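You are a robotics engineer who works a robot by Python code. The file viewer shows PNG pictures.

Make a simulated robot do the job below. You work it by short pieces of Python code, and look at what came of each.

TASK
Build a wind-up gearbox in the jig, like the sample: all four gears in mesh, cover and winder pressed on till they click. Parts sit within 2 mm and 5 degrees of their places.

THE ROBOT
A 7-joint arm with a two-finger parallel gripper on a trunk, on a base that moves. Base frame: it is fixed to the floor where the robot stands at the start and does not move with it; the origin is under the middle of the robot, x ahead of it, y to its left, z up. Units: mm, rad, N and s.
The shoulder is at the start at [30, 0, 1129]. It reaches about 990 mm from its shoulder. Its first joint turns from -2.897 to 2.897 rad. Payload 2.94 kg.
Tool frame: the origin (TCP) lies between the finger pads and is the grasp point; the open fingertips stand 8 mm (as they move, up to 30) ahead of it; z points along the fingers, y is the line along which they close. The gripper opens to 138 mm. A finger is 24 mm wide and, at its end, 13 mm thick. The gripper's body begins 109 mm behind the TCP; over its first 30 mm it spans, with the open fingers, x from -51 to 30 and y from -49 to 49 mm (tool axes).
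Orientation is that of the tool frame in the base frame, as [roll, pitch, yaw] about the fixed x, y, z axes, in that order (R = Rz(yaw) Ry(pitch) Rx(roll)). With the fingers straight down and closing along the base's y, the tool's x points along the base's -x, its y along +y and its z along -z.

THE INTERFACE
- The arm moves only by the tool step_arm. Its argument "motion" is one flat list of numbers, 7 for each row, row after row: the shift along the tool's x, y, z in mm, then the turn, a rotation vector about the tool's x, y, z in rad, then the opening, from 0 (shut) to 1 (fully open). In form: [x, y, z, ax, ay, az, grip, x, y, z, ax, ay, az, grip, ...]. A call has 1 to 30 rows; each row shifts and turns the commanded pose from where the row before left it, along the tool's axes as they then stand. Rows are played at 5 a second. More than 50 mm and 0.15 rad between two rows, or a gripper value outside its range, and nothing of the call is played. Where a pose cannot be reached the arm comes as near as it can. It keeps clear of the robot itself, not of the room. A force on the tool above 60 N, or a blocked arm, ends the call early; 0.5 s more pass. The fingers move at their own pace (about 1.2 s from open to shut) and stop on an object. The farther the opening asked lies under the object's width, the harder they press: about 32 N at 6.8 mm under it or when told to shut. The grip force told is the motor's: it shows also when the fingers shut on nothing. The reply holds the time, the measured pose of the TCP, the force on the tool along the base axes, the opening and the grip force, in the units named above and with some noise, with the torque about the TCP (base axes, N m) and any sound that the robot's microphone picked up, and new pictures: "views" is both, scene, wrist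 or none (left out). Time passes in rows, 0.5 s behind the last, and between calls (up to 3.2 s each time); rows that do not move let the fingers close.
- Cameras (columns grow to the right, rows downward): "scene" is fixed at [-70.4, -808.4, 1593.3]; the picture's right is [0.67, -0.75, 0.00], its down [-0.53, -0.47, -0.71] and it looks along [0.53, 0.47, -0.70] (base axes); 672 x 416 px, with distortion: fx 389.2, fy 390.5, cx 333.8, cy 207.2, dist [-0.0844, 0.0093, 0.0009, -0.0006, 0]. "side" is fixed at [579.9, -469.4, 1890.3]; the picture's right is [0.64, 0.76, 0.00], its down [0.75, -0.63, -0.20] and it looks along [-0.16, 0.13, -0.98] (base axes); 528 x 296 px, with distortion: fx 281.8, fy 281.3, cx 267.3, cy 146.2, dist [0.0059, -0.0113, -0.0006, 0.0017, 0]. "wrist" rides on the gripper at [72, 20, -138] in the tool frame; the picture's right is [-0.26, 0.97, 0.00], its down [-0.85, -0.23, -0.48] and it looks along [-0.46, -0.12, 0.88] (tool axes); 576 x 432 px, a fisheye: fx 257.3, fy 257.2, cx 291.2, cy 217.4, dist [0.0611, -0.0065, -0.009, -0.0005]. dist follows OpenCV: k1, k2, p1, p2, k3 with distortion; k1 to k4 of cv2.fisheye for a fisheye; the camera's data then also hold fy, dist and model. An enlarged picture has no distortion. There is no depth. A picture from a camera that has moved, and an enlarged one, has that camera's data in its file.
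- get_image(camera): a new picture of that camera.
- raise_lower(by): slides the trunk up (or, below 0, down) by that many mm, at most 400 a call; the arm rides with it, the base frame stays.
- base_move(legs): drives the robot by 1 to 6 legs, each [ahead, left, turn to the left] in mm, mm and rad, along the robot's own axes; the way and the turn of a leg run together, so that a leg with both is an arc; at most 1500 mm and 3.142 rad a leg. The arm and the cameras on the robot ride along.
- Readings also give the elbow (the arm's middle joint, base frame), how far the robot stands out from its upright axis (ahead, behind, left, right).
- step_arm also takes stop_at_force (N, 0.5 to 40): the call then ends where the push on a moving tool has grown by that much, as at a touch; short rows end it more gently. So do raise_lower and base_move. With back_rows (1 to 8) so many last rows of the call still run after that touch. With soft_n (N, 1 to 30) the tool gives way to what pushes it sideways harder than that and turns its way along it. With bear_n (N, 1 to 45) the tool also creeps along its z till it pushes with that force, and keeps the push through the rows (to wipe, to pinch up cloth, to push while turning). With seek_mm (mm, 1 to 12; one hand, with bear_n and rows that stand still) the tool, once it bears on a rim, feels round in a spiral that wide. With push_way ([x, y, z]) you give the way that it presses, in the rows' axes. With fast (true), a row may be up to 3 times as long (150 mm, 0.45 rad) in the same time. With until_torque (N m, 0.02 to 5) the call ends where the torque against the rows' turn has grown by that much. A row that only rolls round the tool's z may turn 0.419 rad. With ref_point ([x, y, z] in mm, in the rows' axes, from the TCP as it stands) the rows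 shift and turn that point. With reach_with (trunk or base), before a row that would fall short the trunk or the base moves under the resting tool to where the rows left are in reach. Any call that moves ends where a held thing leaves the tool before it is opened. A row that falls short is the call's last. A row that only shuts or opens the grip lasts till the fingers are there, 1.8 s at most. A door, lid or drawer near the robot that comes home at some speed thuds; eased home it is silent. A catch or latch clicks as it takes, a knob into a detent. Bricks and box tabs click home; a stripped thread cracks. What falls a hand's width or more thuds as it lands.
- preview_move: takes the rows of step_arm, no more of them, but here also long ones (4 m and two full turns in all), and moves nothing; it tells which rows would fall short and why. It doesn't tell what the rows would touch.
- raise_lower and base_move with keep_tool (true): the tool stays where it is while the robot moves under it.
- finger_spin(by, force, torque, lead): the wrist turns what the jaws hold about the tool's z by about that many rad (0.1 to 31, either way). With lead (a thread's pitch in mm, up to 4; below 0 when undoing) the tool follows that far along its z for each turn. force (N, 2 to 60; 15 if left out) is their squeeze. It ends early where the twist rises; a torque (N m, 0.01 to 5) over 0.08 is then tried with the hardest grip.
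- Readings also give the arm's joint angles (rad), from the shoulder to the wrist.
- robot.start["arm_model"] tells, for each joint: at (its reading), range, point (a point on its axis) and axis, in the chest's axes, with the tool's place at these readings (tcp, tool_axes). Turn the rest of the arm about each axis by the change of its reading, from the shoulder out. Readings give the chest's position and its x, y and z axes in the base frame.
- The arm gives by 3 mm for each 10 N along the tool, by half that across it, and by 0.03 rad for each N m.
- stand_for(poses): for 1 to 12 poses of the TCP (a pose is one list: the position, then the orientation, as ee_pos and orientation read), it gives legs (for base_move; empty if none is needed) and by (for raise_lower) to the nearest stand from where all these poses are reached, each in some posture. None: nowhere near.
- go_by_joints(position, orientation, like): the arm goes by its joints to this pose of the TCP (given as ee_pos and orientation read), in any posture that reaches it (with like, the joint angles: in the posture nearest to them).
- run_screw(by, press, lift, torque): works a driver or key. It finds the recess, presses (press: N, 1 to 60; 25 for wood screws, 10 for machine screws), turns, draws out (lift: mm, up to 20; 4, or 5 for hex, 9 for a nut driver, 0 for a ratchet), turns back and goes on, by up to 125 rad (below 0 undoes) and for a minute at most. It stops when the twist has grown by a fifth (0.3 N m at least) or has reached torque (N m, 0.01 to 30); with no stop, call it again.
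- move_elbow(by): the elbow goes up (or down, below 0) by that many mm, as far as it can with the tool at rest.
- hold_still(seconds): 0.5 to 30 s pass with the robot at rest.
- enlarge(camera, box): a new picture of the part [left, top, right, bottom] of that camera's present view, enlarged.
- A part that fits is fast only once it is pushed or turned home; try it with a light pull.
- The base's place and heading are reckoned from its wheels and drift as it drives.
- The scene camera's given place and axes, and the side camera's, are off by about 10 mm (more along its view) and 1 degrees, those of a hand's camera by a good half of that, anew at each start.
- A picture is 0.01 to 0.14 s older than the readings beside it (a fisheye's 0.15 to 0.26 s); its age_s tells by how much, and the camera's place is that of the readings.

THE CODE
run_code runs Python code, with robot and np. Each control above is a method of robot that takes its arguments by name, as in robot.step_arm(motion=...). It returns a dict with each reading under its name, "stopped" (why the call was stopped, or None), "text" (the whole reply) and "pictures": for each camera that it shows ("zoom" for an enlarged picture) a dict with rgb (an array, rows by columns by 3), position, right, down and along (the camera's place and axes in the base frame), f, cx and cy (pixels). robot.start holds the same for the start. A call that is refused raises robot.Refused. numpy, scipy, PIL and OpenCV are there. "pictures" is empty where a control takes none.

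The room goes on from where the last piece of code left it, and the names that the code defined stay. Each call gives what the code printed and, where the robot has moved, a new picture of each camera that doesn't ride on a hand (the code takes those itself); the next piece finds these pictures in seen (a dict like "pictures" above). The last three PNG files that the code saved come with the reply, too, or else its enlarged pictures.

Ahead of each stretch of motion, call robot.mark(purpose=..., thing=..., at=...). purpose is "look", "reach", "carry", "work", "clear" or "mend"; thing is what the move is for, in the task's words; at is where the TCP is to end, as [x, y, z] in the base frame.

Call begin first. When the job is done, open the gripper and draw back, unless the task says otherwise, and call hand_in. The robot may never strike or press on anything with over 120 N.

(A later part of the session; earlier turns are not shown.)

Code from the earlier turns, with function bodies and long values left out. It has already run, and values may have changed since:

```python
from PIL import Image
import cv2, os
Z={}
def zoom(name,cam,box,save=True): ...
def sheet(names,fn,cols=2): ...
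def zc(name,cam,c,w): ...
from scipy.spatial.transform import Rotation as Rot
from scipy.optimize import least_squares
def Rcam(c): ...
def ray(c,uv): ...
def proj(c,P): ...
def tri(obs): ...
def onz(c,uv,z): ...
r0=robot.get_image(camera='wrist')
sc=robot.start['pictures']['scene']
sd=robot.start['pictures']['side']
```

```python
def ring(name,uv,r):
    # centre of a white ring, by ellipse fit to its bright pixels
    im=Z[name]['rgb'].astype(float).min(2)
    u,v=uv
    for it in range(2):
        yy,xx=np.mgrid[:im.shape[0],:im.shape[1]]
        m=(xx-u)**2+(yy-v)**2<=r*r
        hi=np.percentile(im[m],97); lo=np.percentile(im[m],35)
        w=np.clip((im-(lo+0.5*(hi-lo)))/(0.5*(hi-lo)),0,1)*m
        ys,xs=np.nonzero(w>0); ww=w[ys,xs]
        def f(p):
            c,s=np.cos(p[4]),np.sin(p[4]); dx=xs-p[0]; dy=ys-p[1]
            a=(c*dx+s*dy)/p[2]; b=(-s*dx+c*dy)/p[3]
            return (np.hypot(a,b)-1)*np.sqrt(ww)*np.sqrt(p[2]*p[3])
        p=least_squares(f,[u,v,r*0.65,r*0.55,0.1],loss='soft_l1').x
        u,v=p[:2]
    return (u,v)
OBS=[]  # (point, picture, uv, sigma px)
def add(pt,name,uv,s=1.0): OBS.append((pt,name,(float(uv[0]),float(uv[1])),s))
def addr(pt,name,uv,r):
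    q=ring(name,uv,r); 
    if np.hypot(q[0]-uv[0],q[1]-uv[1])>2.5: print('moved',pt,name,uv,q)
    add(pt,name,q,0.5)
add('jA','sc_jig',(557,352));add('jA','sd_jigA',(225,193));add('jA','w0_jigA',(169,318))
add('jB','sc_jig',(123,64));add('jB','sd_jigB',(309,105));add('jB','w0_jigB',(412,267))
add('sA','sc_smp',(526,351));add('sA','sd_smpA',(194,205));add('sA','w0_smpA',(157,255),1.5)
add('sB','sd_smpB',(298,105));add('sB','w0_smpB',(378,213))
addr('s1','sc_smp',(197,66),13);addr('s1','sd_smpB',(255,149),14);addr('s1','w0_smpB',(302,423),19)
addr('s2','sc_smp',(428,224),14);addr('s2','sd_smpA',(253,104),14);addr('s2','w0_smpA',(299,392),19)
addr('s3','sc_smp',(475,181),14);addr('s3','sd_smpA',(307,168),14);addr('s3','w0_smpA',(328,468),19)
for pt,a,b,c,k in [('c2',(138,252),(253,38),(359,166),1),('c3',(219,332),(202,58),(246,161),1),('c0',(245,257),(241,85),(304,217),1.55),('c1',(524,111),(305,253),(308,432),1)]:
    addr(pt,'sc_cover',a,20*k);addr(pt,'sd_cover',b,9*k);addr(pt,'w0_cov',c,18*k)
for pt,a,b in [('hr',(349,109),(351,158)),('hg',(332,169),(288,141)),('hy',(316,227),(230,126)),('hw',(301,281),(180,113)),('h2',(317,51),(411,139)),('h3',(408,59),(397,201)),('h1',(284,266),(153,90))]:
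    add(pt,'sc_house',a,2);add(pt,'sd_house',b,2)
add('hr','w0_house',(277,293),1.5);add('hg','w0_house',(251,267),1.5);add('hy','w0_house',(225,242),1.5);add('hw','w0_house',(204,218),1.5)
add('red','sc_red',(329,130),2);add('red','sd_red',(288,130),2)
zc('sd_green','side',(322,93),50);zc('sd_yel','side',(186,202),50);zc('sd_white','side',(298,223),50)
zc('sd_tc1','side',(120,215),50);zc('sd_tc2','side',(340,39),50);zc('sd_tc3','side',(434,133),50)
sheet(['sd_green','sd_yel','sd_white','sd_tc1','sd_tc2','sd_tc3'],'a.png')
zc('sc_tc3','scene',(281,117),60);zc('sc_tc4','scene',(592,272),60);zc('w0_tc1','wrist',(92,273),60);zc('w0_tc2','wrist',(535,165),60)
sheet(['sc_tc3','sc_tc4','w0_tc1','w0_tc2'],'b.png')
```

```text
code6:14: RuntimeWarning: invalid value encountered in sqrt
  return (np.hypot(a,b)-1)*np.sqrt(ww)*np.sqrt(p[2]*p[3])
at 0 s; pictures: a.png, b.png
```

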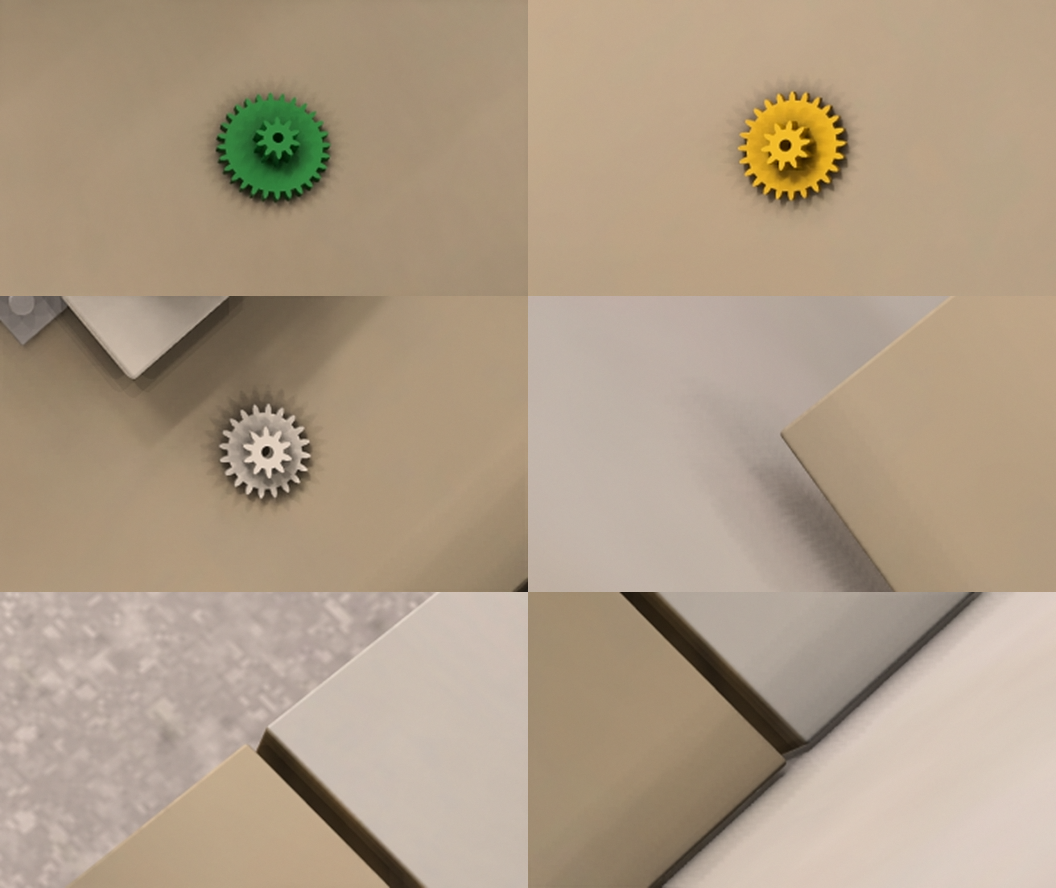

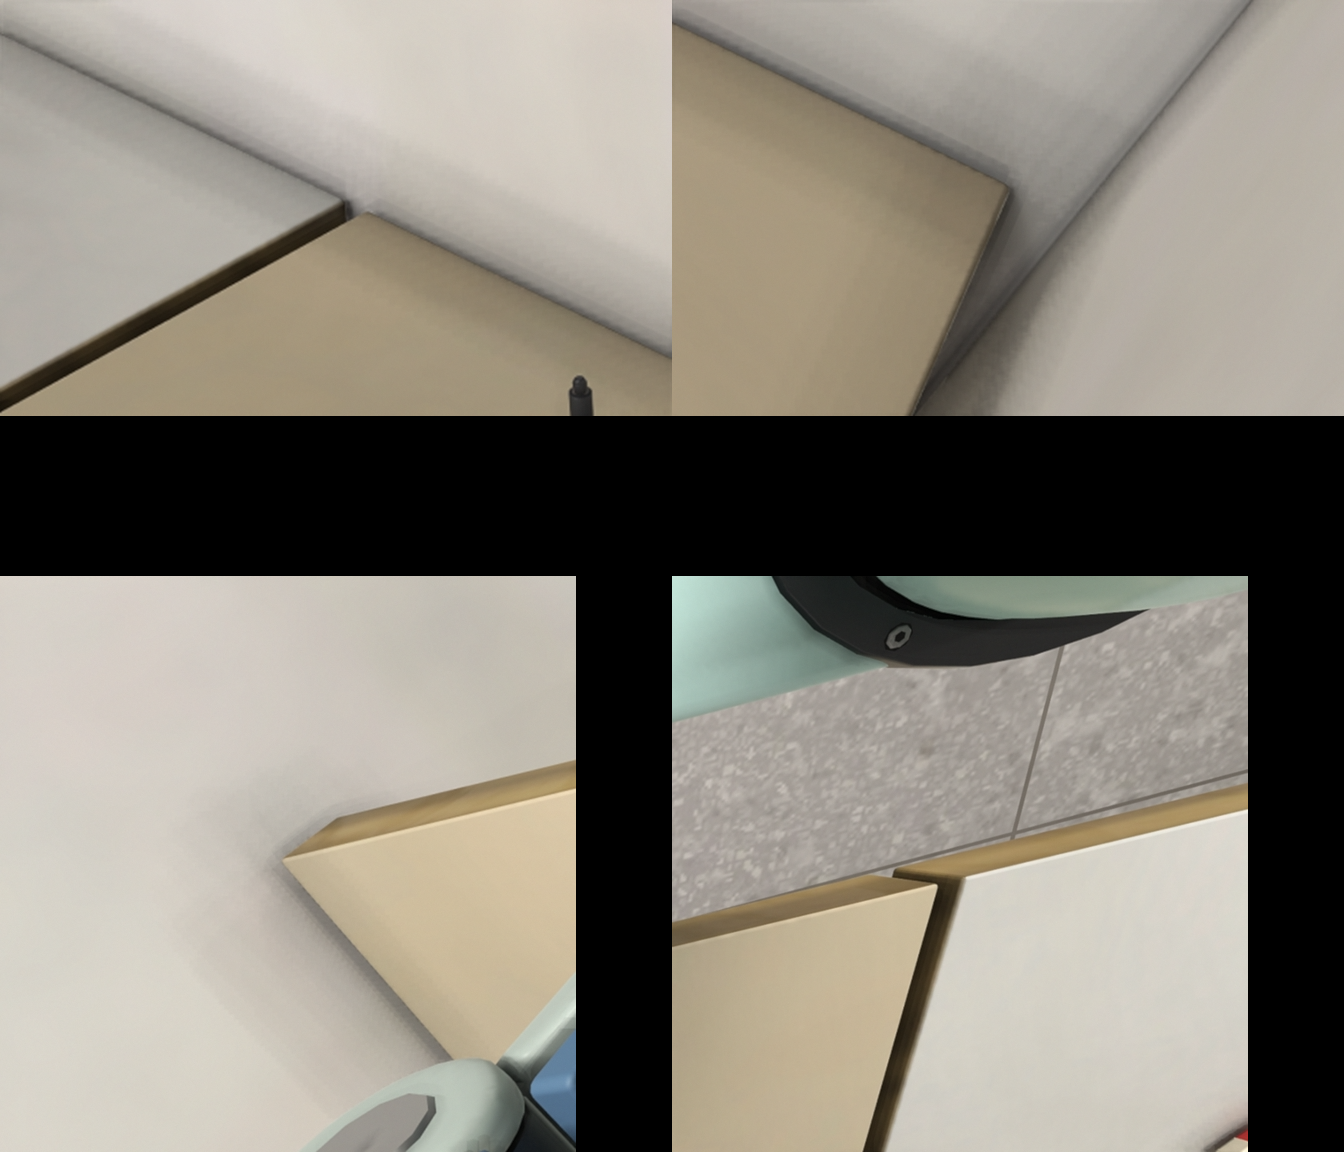

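```python
add('t1','sd_tc1',(254,138),2);add('t1','w0_tc1',(284,283),2)
add('t2','sd_tc2',(247,153),2);add('t2','w0_tc2',(265,309),2)
add('t3','sd_tc3',(258,170),2);add('t3','sc_tc3',(368,212),2)
add('green','sd_green',(278,137.5));add('green','sc_green',(329,181.5))
add('yel','sd_yel',(257,145.5));add('yel','sc_yel',(344,179.5))
add('white','sd_white',(267.5,156));add('white','sc_white',(352,188))
add('t4','sc_tc4',(336,187),2)
# meta: which camera, and for the wrist the tool pose and stand
META={}
CUR={'r':robot.start,'stand':0}
def Rof(r): return Rot.from_euler('xyz',r['orientation']).as_matrix()
for k in Z:
    META[k]=('scene',) if k.startswith('sc_') else (('side',) if k.startswith('sd_') else ('wrist',0,0))
SAMEZ=[['t1','t2','t3','t4'],['c0','c1','c2','c3'],['jA','jB','sA','sB'],['s1','s2','s3'],['h1','h2','h3'],['green','yel','white']]
CAL={'scene':np.zeros(6),'side':np.zeros(6),'wrist':np.zeros(6),'stand':{0:np.zeros(4)},'pose':{}}
PTS={}
def Rz(a): return Rot.from_euler('z',a).as_matrix()
def cam(name,cal=None):
    # corrected camera, in the world frame (= base frame at stand 0)
    cal=cal or CAL
    c=dict(Z[name]); m=META[name]; R=Rcam(c); U,_,V=np.linalg.svd(R); R=U@V
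    d=cal[m[0]]
    p=np.array(c['position'],float)+R.T@d[:3]
    R=Rot.from_rotvec(d[3:]/1000).as_matrix()@R
    if m[0]=='wrist':
        e=cal['pose'].get(m[2])
        if e is not None:
            p=p+e[:3]; R=R@Rot.from_rotvec(e[3:]/1000).as_matrix().T
        s=cal['stand'].get(m[1],np.zeros(4)); Q=Rz(s[3]/1000)
        p=Q@p+s[:3]; R=R@Q.T
    c['position']=p;c['right'],c['down'],c['along']=R
    return c
EXTRA=[]
def BA(verbose=True,sp=0.3,sr=0.8):
    pts=sorted({o[0] for o in OBS})
    for p in pts:
        if p not in PTS:
            ob=[(cam(o[1]),o[2]) for o in OBS if o[0]==p]
            PTS[p]=tri(ob)[0] if len({META[o[1]] for o in OBS if o[0]==p})>1 else onz(*ob[0],775)
    names=sorted({o[1] for o in OBS})
    stands=sorted({META[n][1] for n in names if META[n][0]=='wrist'}-{0})
    poses=sorted({META[n][2] for n in names if META[n][0]=='wrist'})
    x0=np.concatenate([CAL['scene'],CAL['side'],CAL['wrist']]+[CAL['stand'].get(s,np.zeros(4)) for s in stands]+[CAL['pose'].get(s,np.zeros(6)) for s in poses]+[PTS[p] for p in pts])
    def un(x):
        cal={'scene':x[:6],'side':x[6:12],'wrist':x[12:18],'stand':{0:np.zeros(4)},'pose':{}}; i=18
        for s in stands: cal['stand'][s]=x[i:i+4]; i+=4
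        for s in poses: cal['pose'][s]=x[i:i+6]; i+=6
        return cal,{p:x[i+3*k:i+3*k+3] for k,p in enumerate(pts)}
    by={n:[o for o in OBS if o[1]==n] for n in names}
    def res(x,det=False):
        cal,P=un(x); r=[]; D=[]
        for n in names:
            c=cam(n,cal); q=proj(c,[P[o[0]] for o in by[n]])
            e=q-np.array([o[2] for o in by[n]])
            r.append((e/np.array([o[3] for o in by[n]])[:,None]).ravel())
            if det: D+=[(o[0],n,ee,o[3]) for o,ee in zip(by[n],e)]
        if det: return D
        for k in ['scene','side']: r.append(cal[k]/np.array([7,7,14,12,12,12]))
        r.append(cal['wrist']/np.array([4,4,6,7,7,7]))
        for s in stands: r.append(cal['stand'][s]/np.array([15,15,0.5,20]))
        for s in poses: r.append(cal['pose'][s]/np.array([sp]*3+[sr]*3))
        for g in SAMEZ:
            g=[p for p in g if p in P]
            if len(g)>1:
                z=np.array([P[p][2] for p in g]); r.append((z-z.mean())/(0.7 if g[0]=='t1' else 0.2))
        for f in EXTRA: r.append(np.atleast_1d(f(cal,P)))
        return np.concatenate(r)
    s=least_squares(res,x0,loss='soft_l1',f_scale=2,x_scale='jac')
    cal,P=un(s.x); CAL.update(cal); PTS.update(P)
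    if verbose:
        sd_=np.sqrt(np.diag(np.linalg.pinv(s.jac.T@s.jac))); cs,Ps=un(sd_)
        print('cost',s.cost,'n',len(s.fun))
        for k in ['scene','side','wrist']: print(k,cal[k],'+-',cs[k])
        for k in stands: print('stand',k,cal['stand'][k],cs['stand'][k])
        for k in poses: print('pose',k,cal['pose'][k])
        for p in pts: print(p,P[p],Ps[p])
        for p,n,e,sg in res(s.x,True):
            if np.linalg.norm(e)>2.5*sg: print('  big',p,n,e)
BA()
```

```text
cost 12.32760545316474 n 175
scene [ -5.09  -6.39   7.87 -19.97  -8.2   -7.72] +- [4.52 4.15 8.35 1.53 4.12 3.95]
side [ -2.96   1.74 -15.55   2.6   -7.89   8.12] +- [ 4.79  5.08 10.12  2.4   2.7   5.45]
wrist [-1.17 -0.78  4.07 -4.11  6.39  8.31] +- [3.46 3.68 5.08 1.71 2.79 5.03]
pose 0 [-0.   -0.01 -0.01 -0.09  0.08  0.05]
c0 [ 609.99 -558.61  813.42] [6.94 5.02 7.42]
c1 [ 712.09 -591.49  813.55] [8.07 5.57 7.43]
c2 [ 591.92 -534.98  813.41] [6.75 4.82 7.42]
c3 [ 581.53 -567.27  813.39] [6.65 4.99 7.42]
green [388.78  -3.35 821.6 ] [5.46 5.97 7.37]
h1 [634.71 -39.78 845.71] [7.69 6.11 7.22]
h2 [737.2   44.48 845.71] [8.97 7.13 7.22]
h3 [755.42  16.01 845.7 ] [9.12 6.91 7.22]
hg [699.11   0.71 833.5 ] [8.48 6.62 7.34]
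hr [725.59  17.29 838.07] [8.8  6.83 7.3 ]
hw [653.62 -27.37 823.24] [7.95 6.27 7.44]
hy [674.67 -14.88 828.76] [8.19 6.42 7.38]
jA [ 423.17 -464.31  814.52] [5.11 4.   7.41]
jB [ 421.18 -240.54  814.52] [5.25 4.13 7.41]
red [597.03 105.35 834.63] [7.62 7.42 7.34]
s1 [ 620.64 -282.03  872.18] [7.11 4.51 6.87]
s2 [ 604.8  -413.91  872.11] [6.85 4.39 6.87]
s3 [ 638.71 -413.58  872.16] [7.22 4.51 6.88]
sA [ 622.24 -457.92  814.41] [7.09 4.58 7.41]
sB [ 620.37 -243.95  814.35] [7.22 4.66 7.41]
t1 [ 258.83 -922.02  807.72] [4.87 7.77 7.53]
t2 [248.48 213.93 808.13] [5.38 8.3  7.55]
t3 [805.85 219.57 808.04] [10.16  9.09  7.57]
t4 [ 817.04 -917.78  807.97] [9.76 8.78 7.58]
white [ 717.41 -424.45  821.66] [8.16 4.84 7.36]
yel [ 384.63 -699.4   821.64] [4.98 5.56 7.37]
at 0 s; pictures: none, as the robot has not moved
```

```python
def ori(psi): return [np.pi,0,np.radians(psi)]
poses=[[690,-5,835]+ori(212),[422,-352,845]+ori(90.5),[717,-424,840]+ori(180),[385,-699,840]+ori(120),[389,-3,840]+ori(180),[597,105,840]+ori(180),[645,-570,840]+ori(162),[323,-490,850]+ori(130),[690,-5,950]+ori(212),[717,-424,950]+ori(180)]
r=robot.stand_for(poses=poses); print(r['text'])
zc('sc_legs','scene',(170,320),300)
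zc('sd_legs','side',(262,60),220)
sheet(['sc_legs','sd_legs'],'a.png')
```

```text
legs: [[300.0, -225.0, 0.0], [0.0, 0.0, 0.262]]
by: -300.0
Traceback (most recent call last):
  File "code8", line 5, in <module>
    zc('sd_legs','side',(262,60),220)
    ~~^^^^^^^^^^^^^^^^^^^^^^^^^^^^^^^
  File "code2", line 18, in zc
    return zoom(name,cam,[c[0]-w/2,c[1]-w*ar/2,c[0]+w/2,c[1]+w*ar/2])
  File "code2", line 5, in zoom
    z=robot.enlarge(camera=cam,box=box)['pictures']['zoom']
      ~~~~~~~~~~~~~^^^^^^^^^^^^^^^^^^^^
Refused: -1.6666666666666572 is not a number from 0 to 296
at 0 s; pictures: scene, side, 053_zoom.png
```

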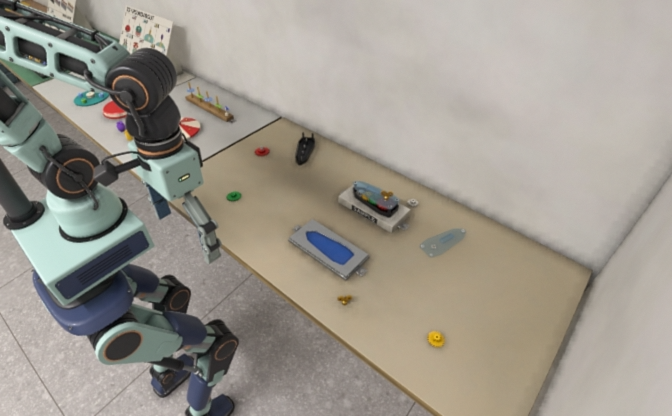

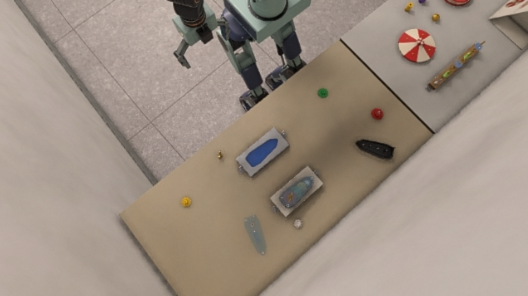

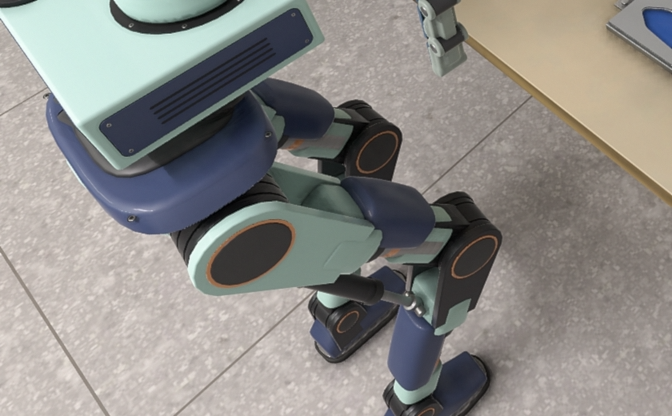

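```python
AM=robot.start['arm_model']
q0=np.array(AM['at']); JP=np.array(AM['point']); JA=np.array(AM['axis']); JA/=np.linalg.norm(JA,axis=1)[:,None]; JR=np.array(AM['range'])
T0=np.array(AM['tcp']); R0=np.array(AM['tool_axes']).T
def fk(q,full=False):
    R=np.eye(3); t=np.zeros(3); pts=[]
    for i in range(7):
        pts.append(R@JP[i]+t)
        Ri=Rot.from_rotvec(JA[i]*(q[i]-q0[i])).as_matrix()
        t=t+R@(JP[i]-Ri@JP[i]); R=R@Ri
    if full: return R@T0+t,R@R0,pts
    return R@T0+t,R@R0
def Rpsi(psi): return Rot.from_euler('xyz',[np.pi,0,np.radians(psi)]).as_matrix()
def ik(p,R,chest,qs,w=1.0):
    def f(q):
        a,b=fk(q); return np.concatenate([a+chest-p,300*Rot.from_matrix(b@R.T).as_rotvec(),w*(q-qs)])
    s=least_squares(f,np.clip(qs,JR[:,0]+.03,JR[:,1]-.03),bounds=(JR[:,0]+.02,JR[:,1]-.02))
    return s.x,np.linalg.norm(s.fun[:6])
print(fk(q0)); print(np.linalg.norm(JP[3]-JP[1]),np.linalg.norm(JP[5]-JP[3]),np.linalg.norm(T0-JP[5]))
for ch in [(70,-250,1129),(100,-250,1129),(100,-250,1080)]:
    print(ch)
    for P in poses:
        q,e=ik(np.array(P[:3]),Rot.from_euler('xyz',P[3:]).as_matrix(),np.array(ch),np.array([0,0.8,-0.3,1.0,0,1.3,0]))
        print(P[:3],round(np.degrees(P[5])),q,round(e,1))
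zoom('sd_legs','side',[150,0,370,123]); META['sd_legs']=('side',); META['sc_legs']=('scene',)
sheet(['sc_legs','sd_legs'],'a.png')
```

```text
(array([ 104.3, -315. ,  -30.8]), array([[-1.  ,  0.  , -0.05],
       [ 0.  ,  1.  ,  0.01],
       [ 0.05,  0.01, -1.  ]]))
361.6081857480552 351.6609873159091 271.9818376289123
(70, -250, 1129)
[690, -5, 835] 212 [-0.39  1.06 -0.    1.11  0.    0.97 -0.17] 0.0
[422, -352, 845] 90 [-0.14  0.51 -0.49  2.35  0.63  0.4   0.68] 0.0
[717, -424, 840] 180 [ 0.22  1.06 -0.11  1.1   0.12  0.99 -0.34] 0.0
[385, -699, 840] 120 [ 0.76  0.82 -0.35  1.65  0.38  0.74 -0.24] 0.0
[389, -3, 840] 180 [-0.81  0.54 -0.12  2.21  0.16  0.4   0.56] 0.0
[597, 105, 840] 180 [-0.69  0.97 -0.12  1.28  0.13  0.9   0.54] 0.0
[645, -570, 840] 162 [ 0.44  1.04 -0.17  1.15  0.18  0.97 -0.32] 0.0
[323, -490, 850] 130 [ 0.58  0.45 -0.27  2.38  0.34  0.35 -0.27] 0.0
[690, -5, 950] 212 [-0.4   0.9  -0.01  1.07  0.01  1.17 -0.17] 0.0
[717, -424, 950] 180 [ 0.2   0.91 -0.15  1.06  0.12  1.18 -0.34] 0.0
(100, -250, 1129)
[690, -5, 835] 212 [-0.4   0.98  0.01  1.27 -0.01  0.89 -0.14] 0.0
[422, -352, 845] 90 [-0.1   0.47 -0.47  2.44  0.64  0.35  0.62] 0.0
[717, -424, 840] 180 [ 0.23  0.98 -0.1   1.27  0.11  0.9  -0.35] 0.0
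[385, -699, 840] 120 [ 0.8   0.79 -0.35  1.71  0.38  0.7  -0.3 ] 0.0
[389, -3, 840] 180 [-0.87  0.51 -0.12  2.28  0.17  0.36  0.6 ] 0.0
[597, 105, 840] 180 [-0.73  0.91 -0.12  1.4   0.13  0.83  0.57] 0.0
[645, -570, 840] 162 [ 0.45  0.97 -0.17  1.3   0.18  0.89 -0.35] 0.0
[323, -490, 850] 130 [ 0.66  0.42 -0.25  2.44  0.33  0.31 -0.33] 0.0
[690, -5, 950] 212 [-0.41  0.81  0.    1.24 -0.    1.09 -0.14] 0.0
[717, -424, 950] 180 [ 0.2   0.82 -0.15  1.23  0.12  1.1  -0.36] 0.0
(100, -250, 1080)
[690, -5, 835] 212 [-0.41  0.9   0.01  1.27 -0.01  0.97 -0.14] 0.0
[422, -352, 845] 90 [-0.22  0.32 -0.61  2.43  0.4   0.48  0.85] 0.0
[717, -424, 840] 180 [ 0.22  0.9  -0.12  1.26  0.12  0.98 -0.36] 0.0
[385, -699, 840] 120 [ 0.75  0.71 -0.41  1.71  0.37  0.8  -0.29] 0.0
[389, -3, 840] 180 [-0.81  0.37 -0.06  2.28  0.04  0.5   0.72] 0.0
[597, 105, 840] 180 [-0.72  0.83 -0.11  1.4   0.11  0.92  0.58] 0.0
[645, -570, 840] 162 [ 0.44  0.89 -0.2   1.3   0.19  0.97 -0.36] 0.0
[323, -490, 850] 130 [ 0.44  0.28 -0.48  2.43  0.28  0.48 -0.29] 0.0
[690, -5, 950] 212 [-0.41  0.76 -0.    1.18  0.    1.2  -0.15] 0.0
[717, -424, 950] 180 [ 0.19  0.77 -0.17  1.18  0.12  1.21 -0.36] 0.0
at 0 s; pictures: a.png
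```

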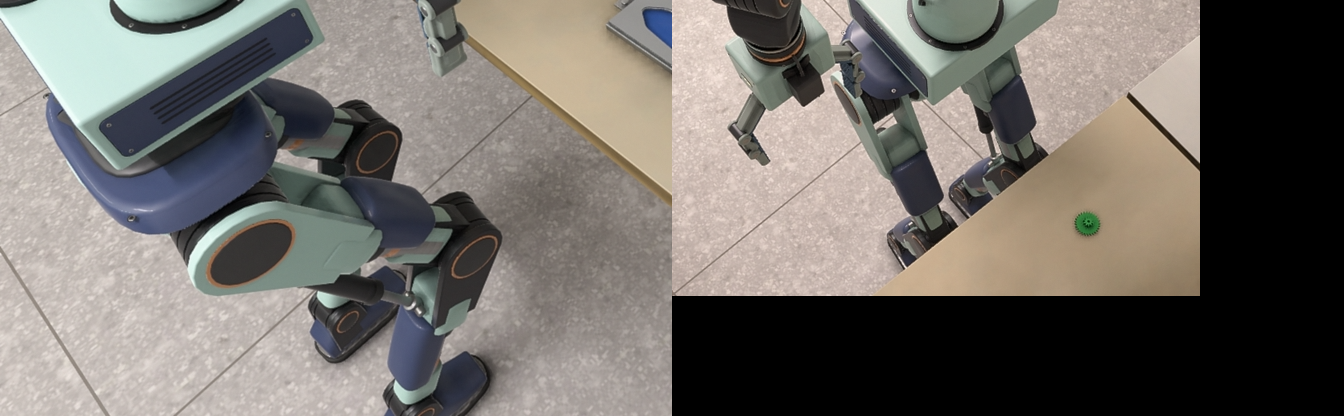

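```python
print('chest corner',tri([(cam('sc_legs'),(326,44)),(cam('sd_legs'),(258,103))]))
robot.mark(purpose='reach',thing='housing (stand from which all parts are reached)',at=[159,-559,1097])
r=robot.base_move(legs=[[55,-245,0]]); print(r['text'])
CUR['r']=r; CUR['stand']=1; CUR['pose']=1
w=robot.get_image(camera='wrist')['pictures']['wrist']
Image.fromarray(w['rgb']).resize((1152,864)).save('w.png')
```

```text
chest corner (array([  94.09, -108.1 ,  916.42]), [2.68, 2.68])
time: 2.9
ee_pos: [161.3, -553.3, 1097.2]
orientation: [3.131, -0.05, -3.135]
wrist_force: [-0.6, 0.0, -0.4]
moment: [0.02, -0.02, -0.01]
gripper_width: 138.1
finger_force: 0.1
joint angles: [-0.07, -0.314, -1.171, 2.114, -0.353, 1.213, -0.941]
elbow: [-11.4, -278.8, 1475.3]
trunk travel left (down, up): [-349.0, 105.0]
robot x, y, heading: [52.6, -239.8, 0.007]
stands out: [283.0, 283.0, 283.0, 409.0]
chest position: [53.3, -240.3, 1128.6]
chest axes: [[1.0, 0.0072, 0.0001], [-0.0072, 1.0, 0.0001], [-0.0001, -0.0001, 1.0]]
at 3 s; pictures: scene, side, w.png
```

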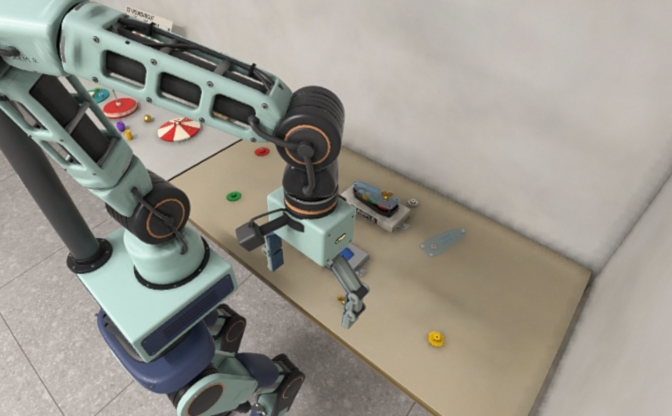

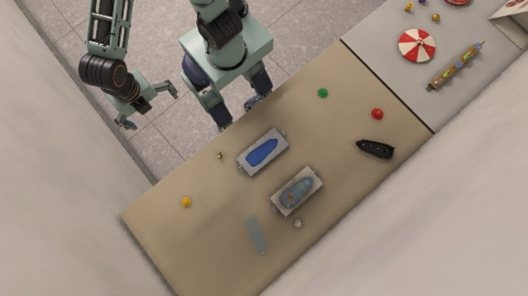

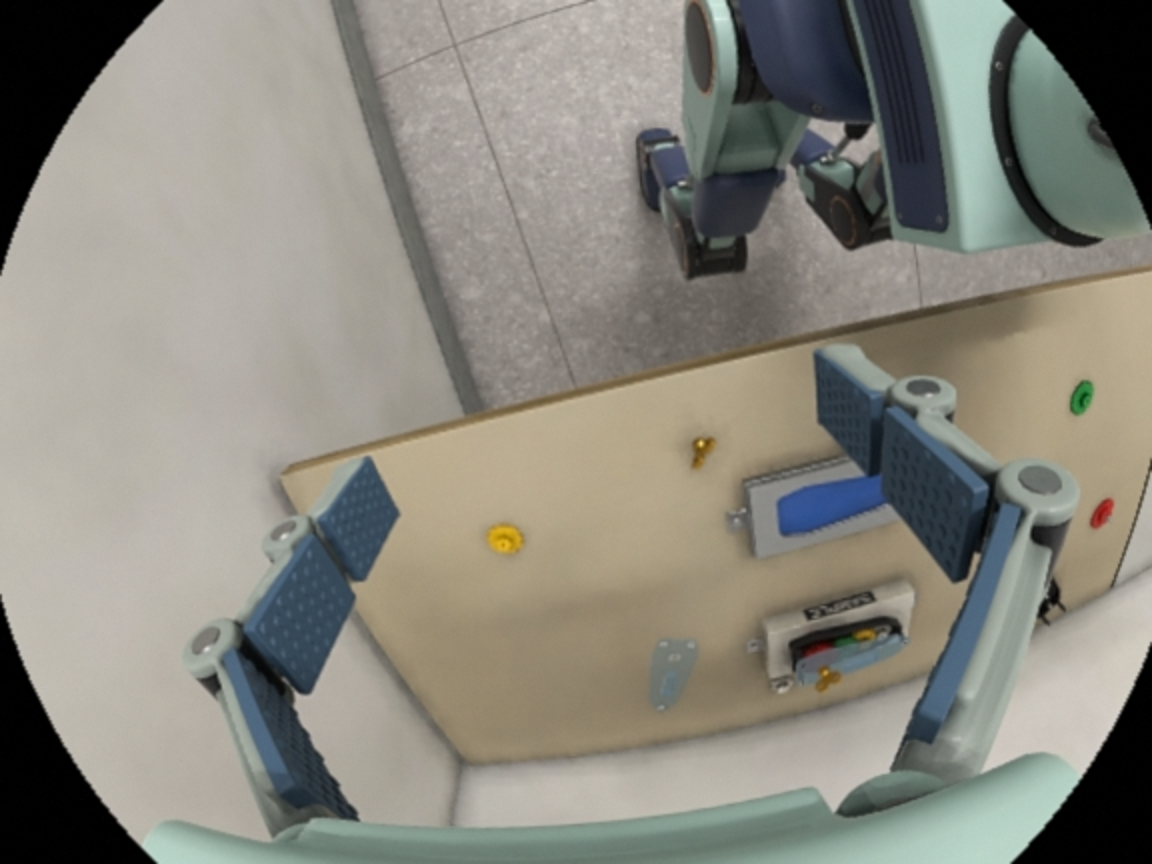

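```python
for k,m in META.items():
    if m[0]=='wrist': META[k]=('wrist',1,0)
CUR['stand']=0; CUR['pose']=1; CAL['stand'][1]=np.zeros(4)
TOOL={0:robot.start,1:r}
def grab():
    k='w%d_full'%CUR['pose']
    Z[k]=robot.get_image(camera='wrist')['pictures']['wrist']; META[k]=('wrist',0,CUR['pose']); TOOL[CUR['pose']]=CUR['r']
    return k
def wz(tag,P,w=50):
    k='w%d_full'%CUR['pose']
    if k not in Z: grab()
    uv=proj(cam(k),P)[0] if len(P)==3 else np.array(P,float)
    u=np.clip(uv[0],w/2,576-w/2); v=np.clip(uv[1],w/2,432-w/2)
    n='w%d_%s'%(CUR['pose'],tag)
    zoom(n,'wrist',[float(u-w/2),float(v-w/2),float(u+w/2),float(v+w/2)]); META[n]=META[k]
    return n
Z['sc_full']=sc; META['sc_full']=('scene',); Z['sd_full']=sd; META['sd_full']=('side',)
def fz(camn,tag,P,w=50):
    pre='sc' if camn=='scene' else 'sd'
    uv=proj(cam(pre+'_full'),P)[0]; n='%s%d_%s'%(pre,CUR['pose'],tag)
    zc(n,camn,[float(uv[0]),float(uv[1])],w); META[n]=(camn,); return n
def over(n,pts=None,lab=True):
    im=Z[n]['rgb'].copy(); c=cam(n)
    for p,P in (PTS if pts is None else pts).items():
        if (np.array(P)-c['position'])@c['along']<=0: continue
        u,v=proj(c,P)[0]
        if 0<=u<im.shape[1] and 0<=v<im.shape[0]:
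            cv2.circle(im,(int(round(u*16)),int(round(v*16))),24,(255,0,255),-1,cv2.LINE_AA,4)
            if lab: print(' ',n,p,round(u,1),round(v,1))
    return im
L=[wz('yel',PTS['yel']),wz('cov',(PTS['c0']+PTS['c1'])/2-[15,0,0],55),wz('smpA',(PTS['s2']+PTS['white']+PTS['sA'])/3,55),wz('smpB',PTS['s1']),wz('jA',(PTS['jA']+[-50,-10,0]),65),wz('green',PTS['green'],40),wz('t1',PTS['t1']),wz('t4',PTS['t4'])]
sheet(L[:4],'a.png');sheet(L[4:],'b.png')
for n in L: over(n)
```

```text
w1_yel yel 294.4 280.7
  w1_cov c0 309.0 173.5
  w1_cov c1 260.6 420.6
  w1_cov c2 381.3 114.8
  w1_cov c3 260.7 108.9
  w1_smpA s2 370.8 262.3
  w1_smpA s3 378.7 343.4
  w1_smpA sA 146.0 157.7
  w1_smpA white 288.9 363.6
  w1_smpB s1 256.6 262.8
  w1_smpB sB 261.1 94.9
  w1_jA jA 343.7 441.5
  w1_green green 251.6 298.5
  w1_t1 t1 309.1 277.3
  w1_t4 t4 304.9 261.5
at 3 s; pictures: a.png, b.png
```

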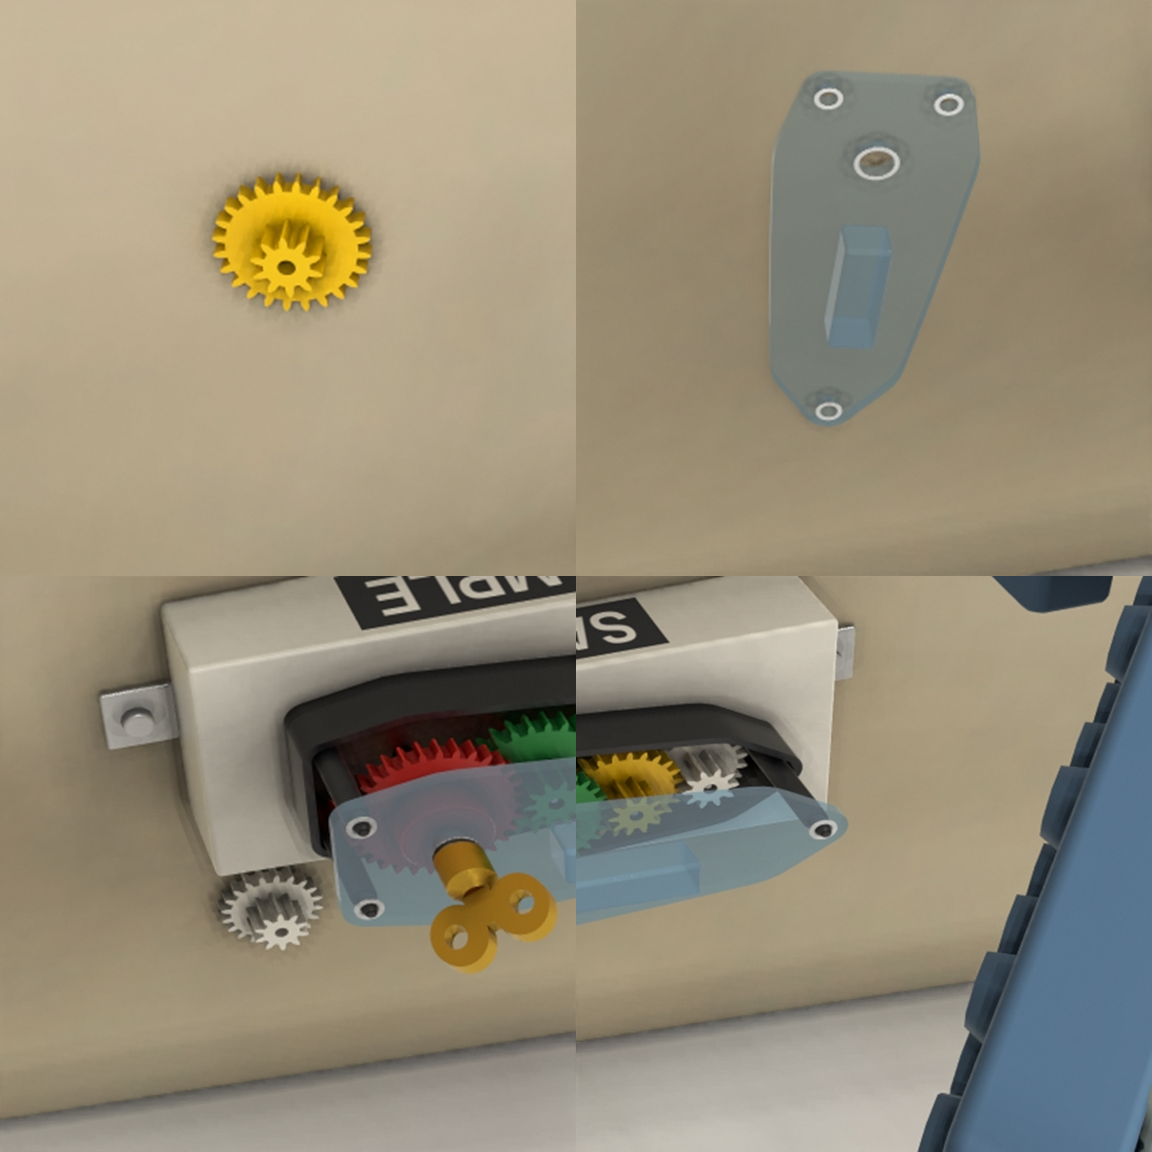

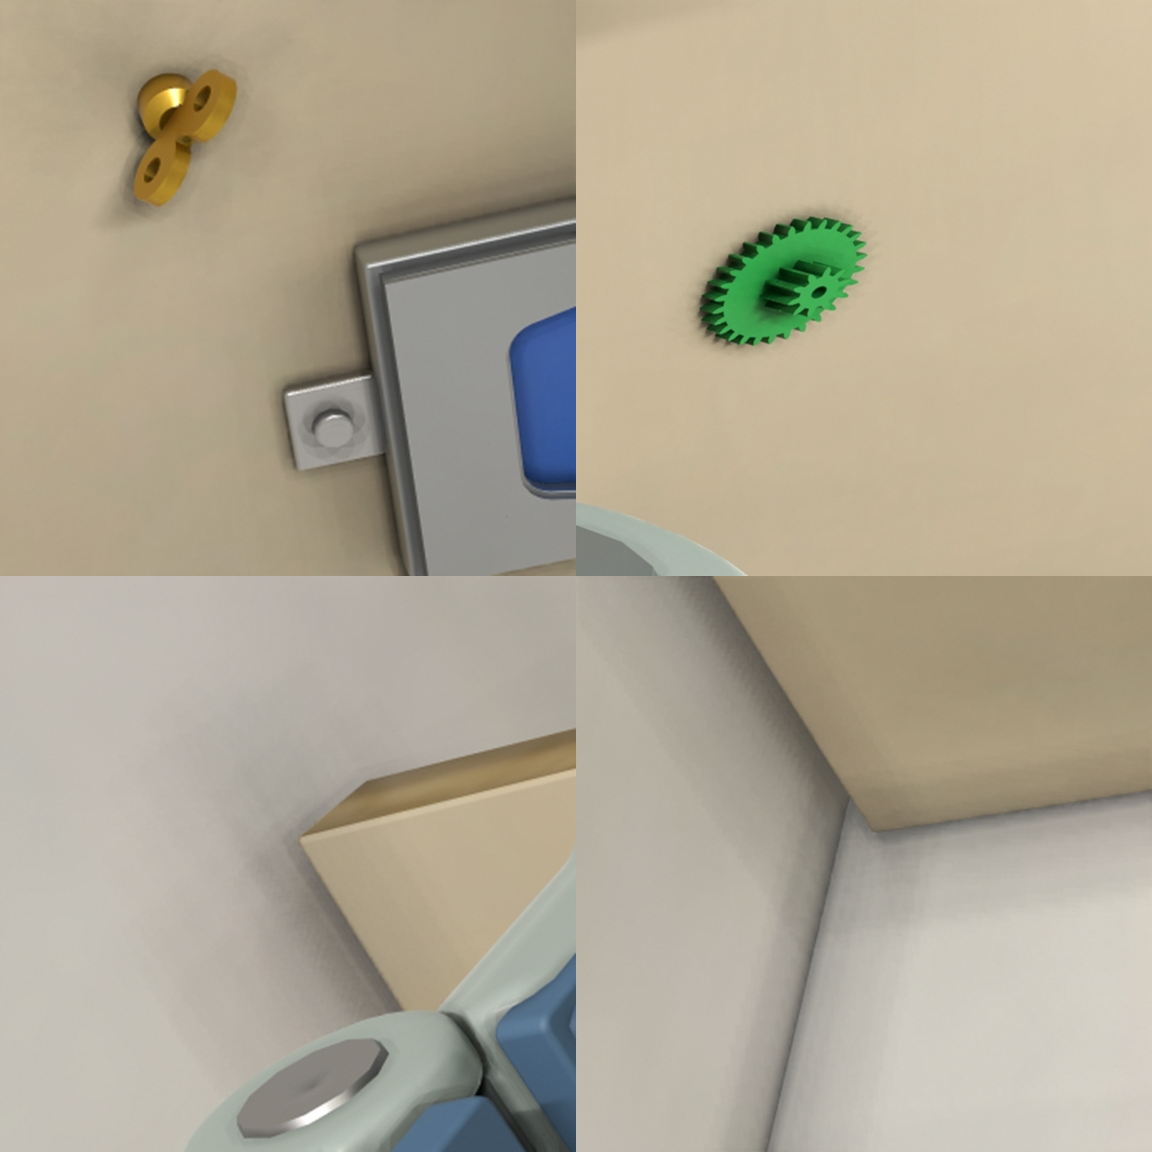

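```python
import warnings; warnings.filterwarnings('ignore')
add('yel','w1_yel',(286,267.5));add('white','w1_smpA',(281.5,356));add('green','w1_green',(243,292))
addr('c3','w1_cov',(252,98),19);addr('c2','w1_cov',(373,104),19);addr('c0','w1_cov',(301,163),29);addr('c1','w1_cov',(252,410),18)
addr('s2','w1_smpA',(361,252),20);addr('s3','w1_smpA',(369,333),19);addr('s1','w1_smpB',(247,253),19)
add('sA','w1_smpA',(137,147));add('jA','w1_jA',(334,431));add('t1','w1_t1',(302,263),2);add('t4','w1_t4',(298,255),2)
BA(False); print(CAL['wrist'],CAL['stand'],PTS['hg'],PTS['t1'])
from scipy.interpolate import CubicSpline, PchipInterpolator
from scipy.spatial.transform import Slerp
def rows_for(p0,R0_,vias,R1,g0,g1,step=40,astep=0.12,rot_span=(0,1),grip_span=(0,1),n=None,ease=True):
    # smooth path through via points (corners rounded), turning and opening on the way
    P=np.array([p0]+list(vias),float)
    for _ in range(3 if len(P)>2 else 0):
        Q=[P[0]]
        for i in range(len(P)-1):
            a,b=P[i],P[i+1]
            if i>0: Q.append(.75*a+.25*b)
            if i<len(P)-2: Q.append(.25*a+.75*b)
        Q.append(P[-1]); P=np.array(Q)
    s=np.concatenate([[0],np.cumsum(np.linalg.norm(np.diff(P,axis=0),axis=1))]); Lg=max(s[-1],1e-6)
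    rv=Rot.from_matrix(R1@R0_.T).as_rotvec() if np.ndim(R1)==2 else np.array(R1)
    ang=np.linalg.norm(rv)
    N=n or max(1,int(np.ceil(max(Lg/step,ang/astep))))
    while True:
        t=np.arange(N+1)/N
        u=t
        if ease and N>=4:
            v=np.minimum(np.minimum(np.arange(1,N+1),np.arange(N,0,-1))/3.,1); u=np.concatenate([[0],np.cumsum(v)/v.sum()])
        pp=np.stack([np.interp(u*Lg,s,P[:,i]) for i in range(3)],1)
        ur=np.clip((u-rot_span[0])/(rot_span[1]-rot_span[0]),0,1); ug=np.clip((u-grip_span[0])/(grip_span[1]-grip_span[0]),0,1)
        if np.linalg.norm(np.diff(pp,axis=0),axis=1).max()<=min(49,step*1.05) and np.diff(ur).max()*ang<=min(0.148,astep*1.1): break
        N+=1
    rows=[]
    for i in range(N):
        Ra=Rot.from_rotvec(rv*ur[i]).as_matrix()@R0_; Rb=Rot.from_rotvec(rv*ur[i+1]).as_matrix()@R0_
        rows.append(list(Ra.T@(pp[i+1]-pp[i]))+list(Rot.from_matrix(Ra.T@Rb).as_rotvec())+[float(np.clip(g0+(g1-g0)*ug[i+1],0,1))])
    return rows
CUR['g']=1.0
def short(r):
    e=r['orientation']; R=Rof(r)
    print('t',r['time'],'p',np.array(r['ee_pos']),'psi %.2f'%(np.degrees(np.arctan2(R[1,0],R[0,0]))%360),'zax',np.round(R[:2,2]*1000,1),'F',r['wrist_force'],'M',r['moment'],'w',r['gripper_width'],'ff',r['finger_force'],'q',np.array(r['joint angles']),'stopped',r['stopped'])
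    known=('time','ee_pos','orientation','wrist_force','moment','gripper_width','finger_force','joint angles','elbow','trunk travel','robot x','stands out','chest')
    for l in r['text'].split('\n'):
        if not l.startswith(known): print('   >',l)
def play(rows,**kw):
    r=robot.step_arm(motion=[float(x) for row in rows for x in row],**kw)
    CUR['r']=r; CUR['pose']+=1; CUR['g']=rows[-1][6]; TOOL[CUR['pose']]=r; short(r); return r
def plan(vias,psi=None,g=None,R=None,**kw):
    r=CUR['r']; R0_=Rof(r)
    R1=R if R is not None else (R0_ if psi is None else Rpsi(psi))
    return rows_for(np.array(r['ee_pos'],float),R0_,vias,R1,CUR['g'],CUR['g'] if g is None else g,**kw)
def prev(rows): 
    print(len(rows),'rows:',robot.preview_move(motion=[float(x) for row in rows for x in row])['text'])
rows=plan([[470,-270,1000]],psi=196,g=0.8,step=48)
prev(rows)
robot.mark(purpose='reach',thing='housing',at=[690,-5,930])
play(rows)
grab()
Image.fromarray(Z['w2_full']['rgb']).resize((1152,864)).save('w.png')
```

```text
[-0.44 -0.03  3.69 -5.07  5.56  9.49] {0: array([0., 0., 0., 0.]), 1: array([-2.57, -1.25, -0.6 , -0.71])} [696.93   0.79 832.5 ] [ 256.5  -921.94  807.02]
11 rows: every row is in reach
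t 5.5 p [ 473.5 -272.2  999. ] psi 195.85 zax [-4.3  0.4] F [-0.2, 0.1, 0.4] M [0.02, 0.05, -0.01] w 109.8 ff 0.1 q [-0.41  0.23 -0.55  2.09  0.15  0.87 -0.5 ] stopped None
   > joints allow a turn about the tool's z of: [4.363, -2.618]
at 6 s; pictures: scene, side, w.png
```

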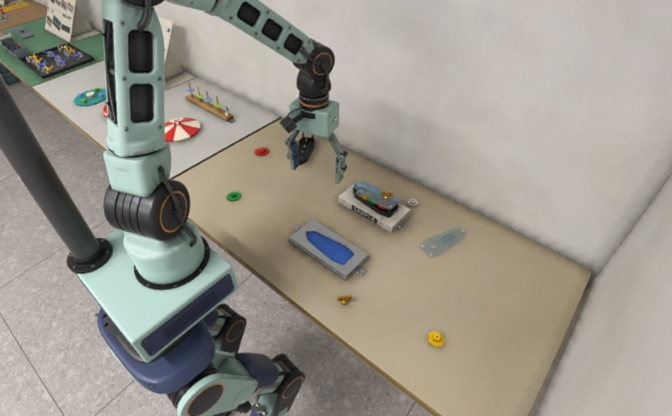

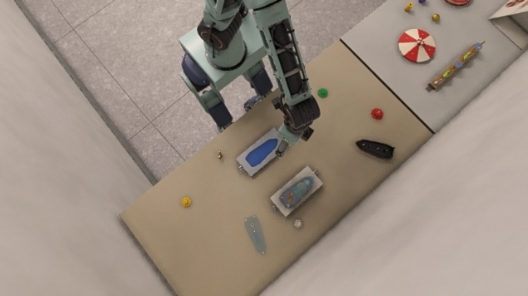

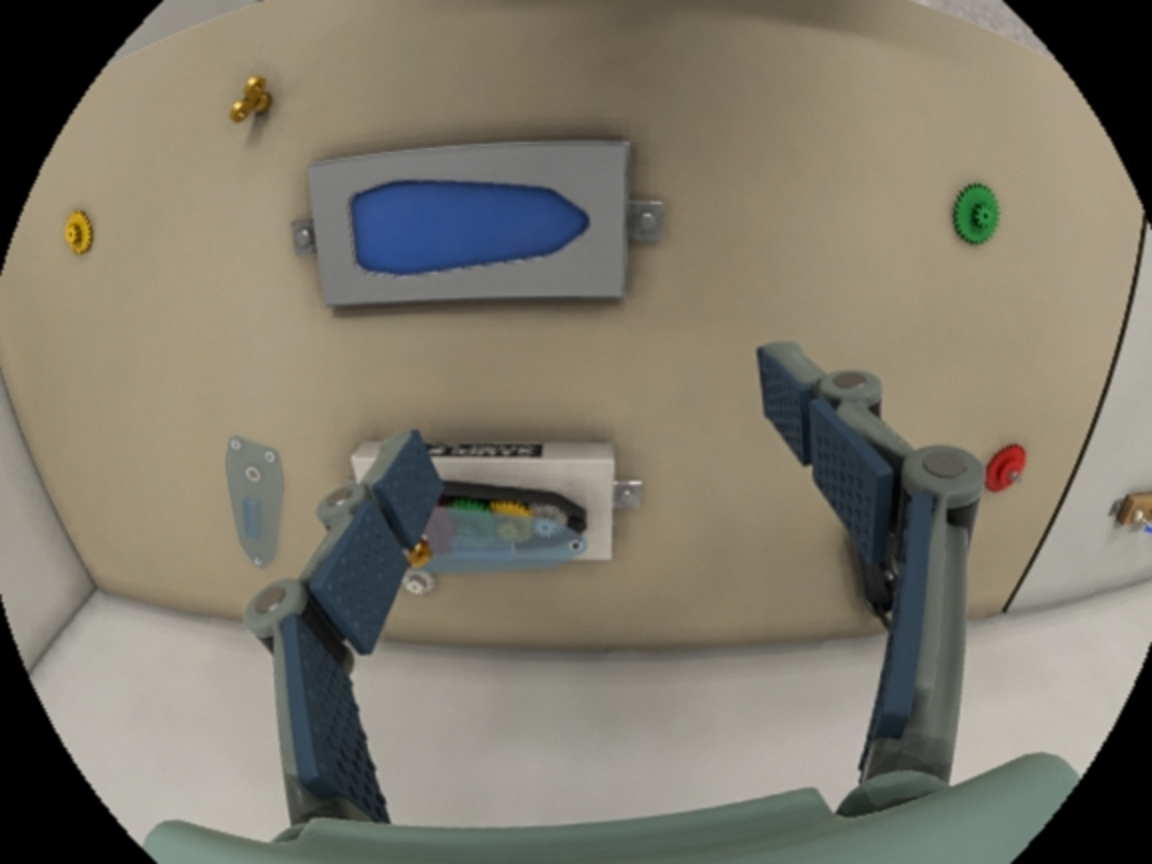

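```python
L=[wz('jigA',(182,114),90),wz('jigB',(292,111),90),wz('cov',(127,250),80),wz('smpB',(295,260),60),wz('green',PTS['green'],45),wz('yel',PTS['yel'],40),wz('white',PTS['white'],40),wz('red',PTS['red'],45)]
wz('jig',(236,113),150);wz('key',(126,50),45)
sheet(L[:4],'a.png');sheet(L[4:],'b.png')
for n in L: over(n)
fz('scene','hand',np.array(CUR['r']['ee_pos'])+[0,0,20],80)
sheet(['w2_jig','w2_key','sc2_hand'],'c.png')
```

```text
w2_jigA jA 129.9 310.8
  w2_jigB jB 450.8 288.5
  w2_cov c0 301.5 182.9
  w2_cov c1 303.6 422.3
  w2_cov c2 357.7 135.3
  w2_cov c3 243.2 104.0
  w2_smpB s1 191.2 372.4
  w2_smpB sB 414.8 166.8
  w2_green green 250.6 314.6
  w2_yel yel 200.2 517.3
  w2_white s3 187.0 147.1
  w2_white white 296.7 279.7
  w2_red red 257.8 274.2
at 6 s; pictures: a.png, b.png, c.png
```

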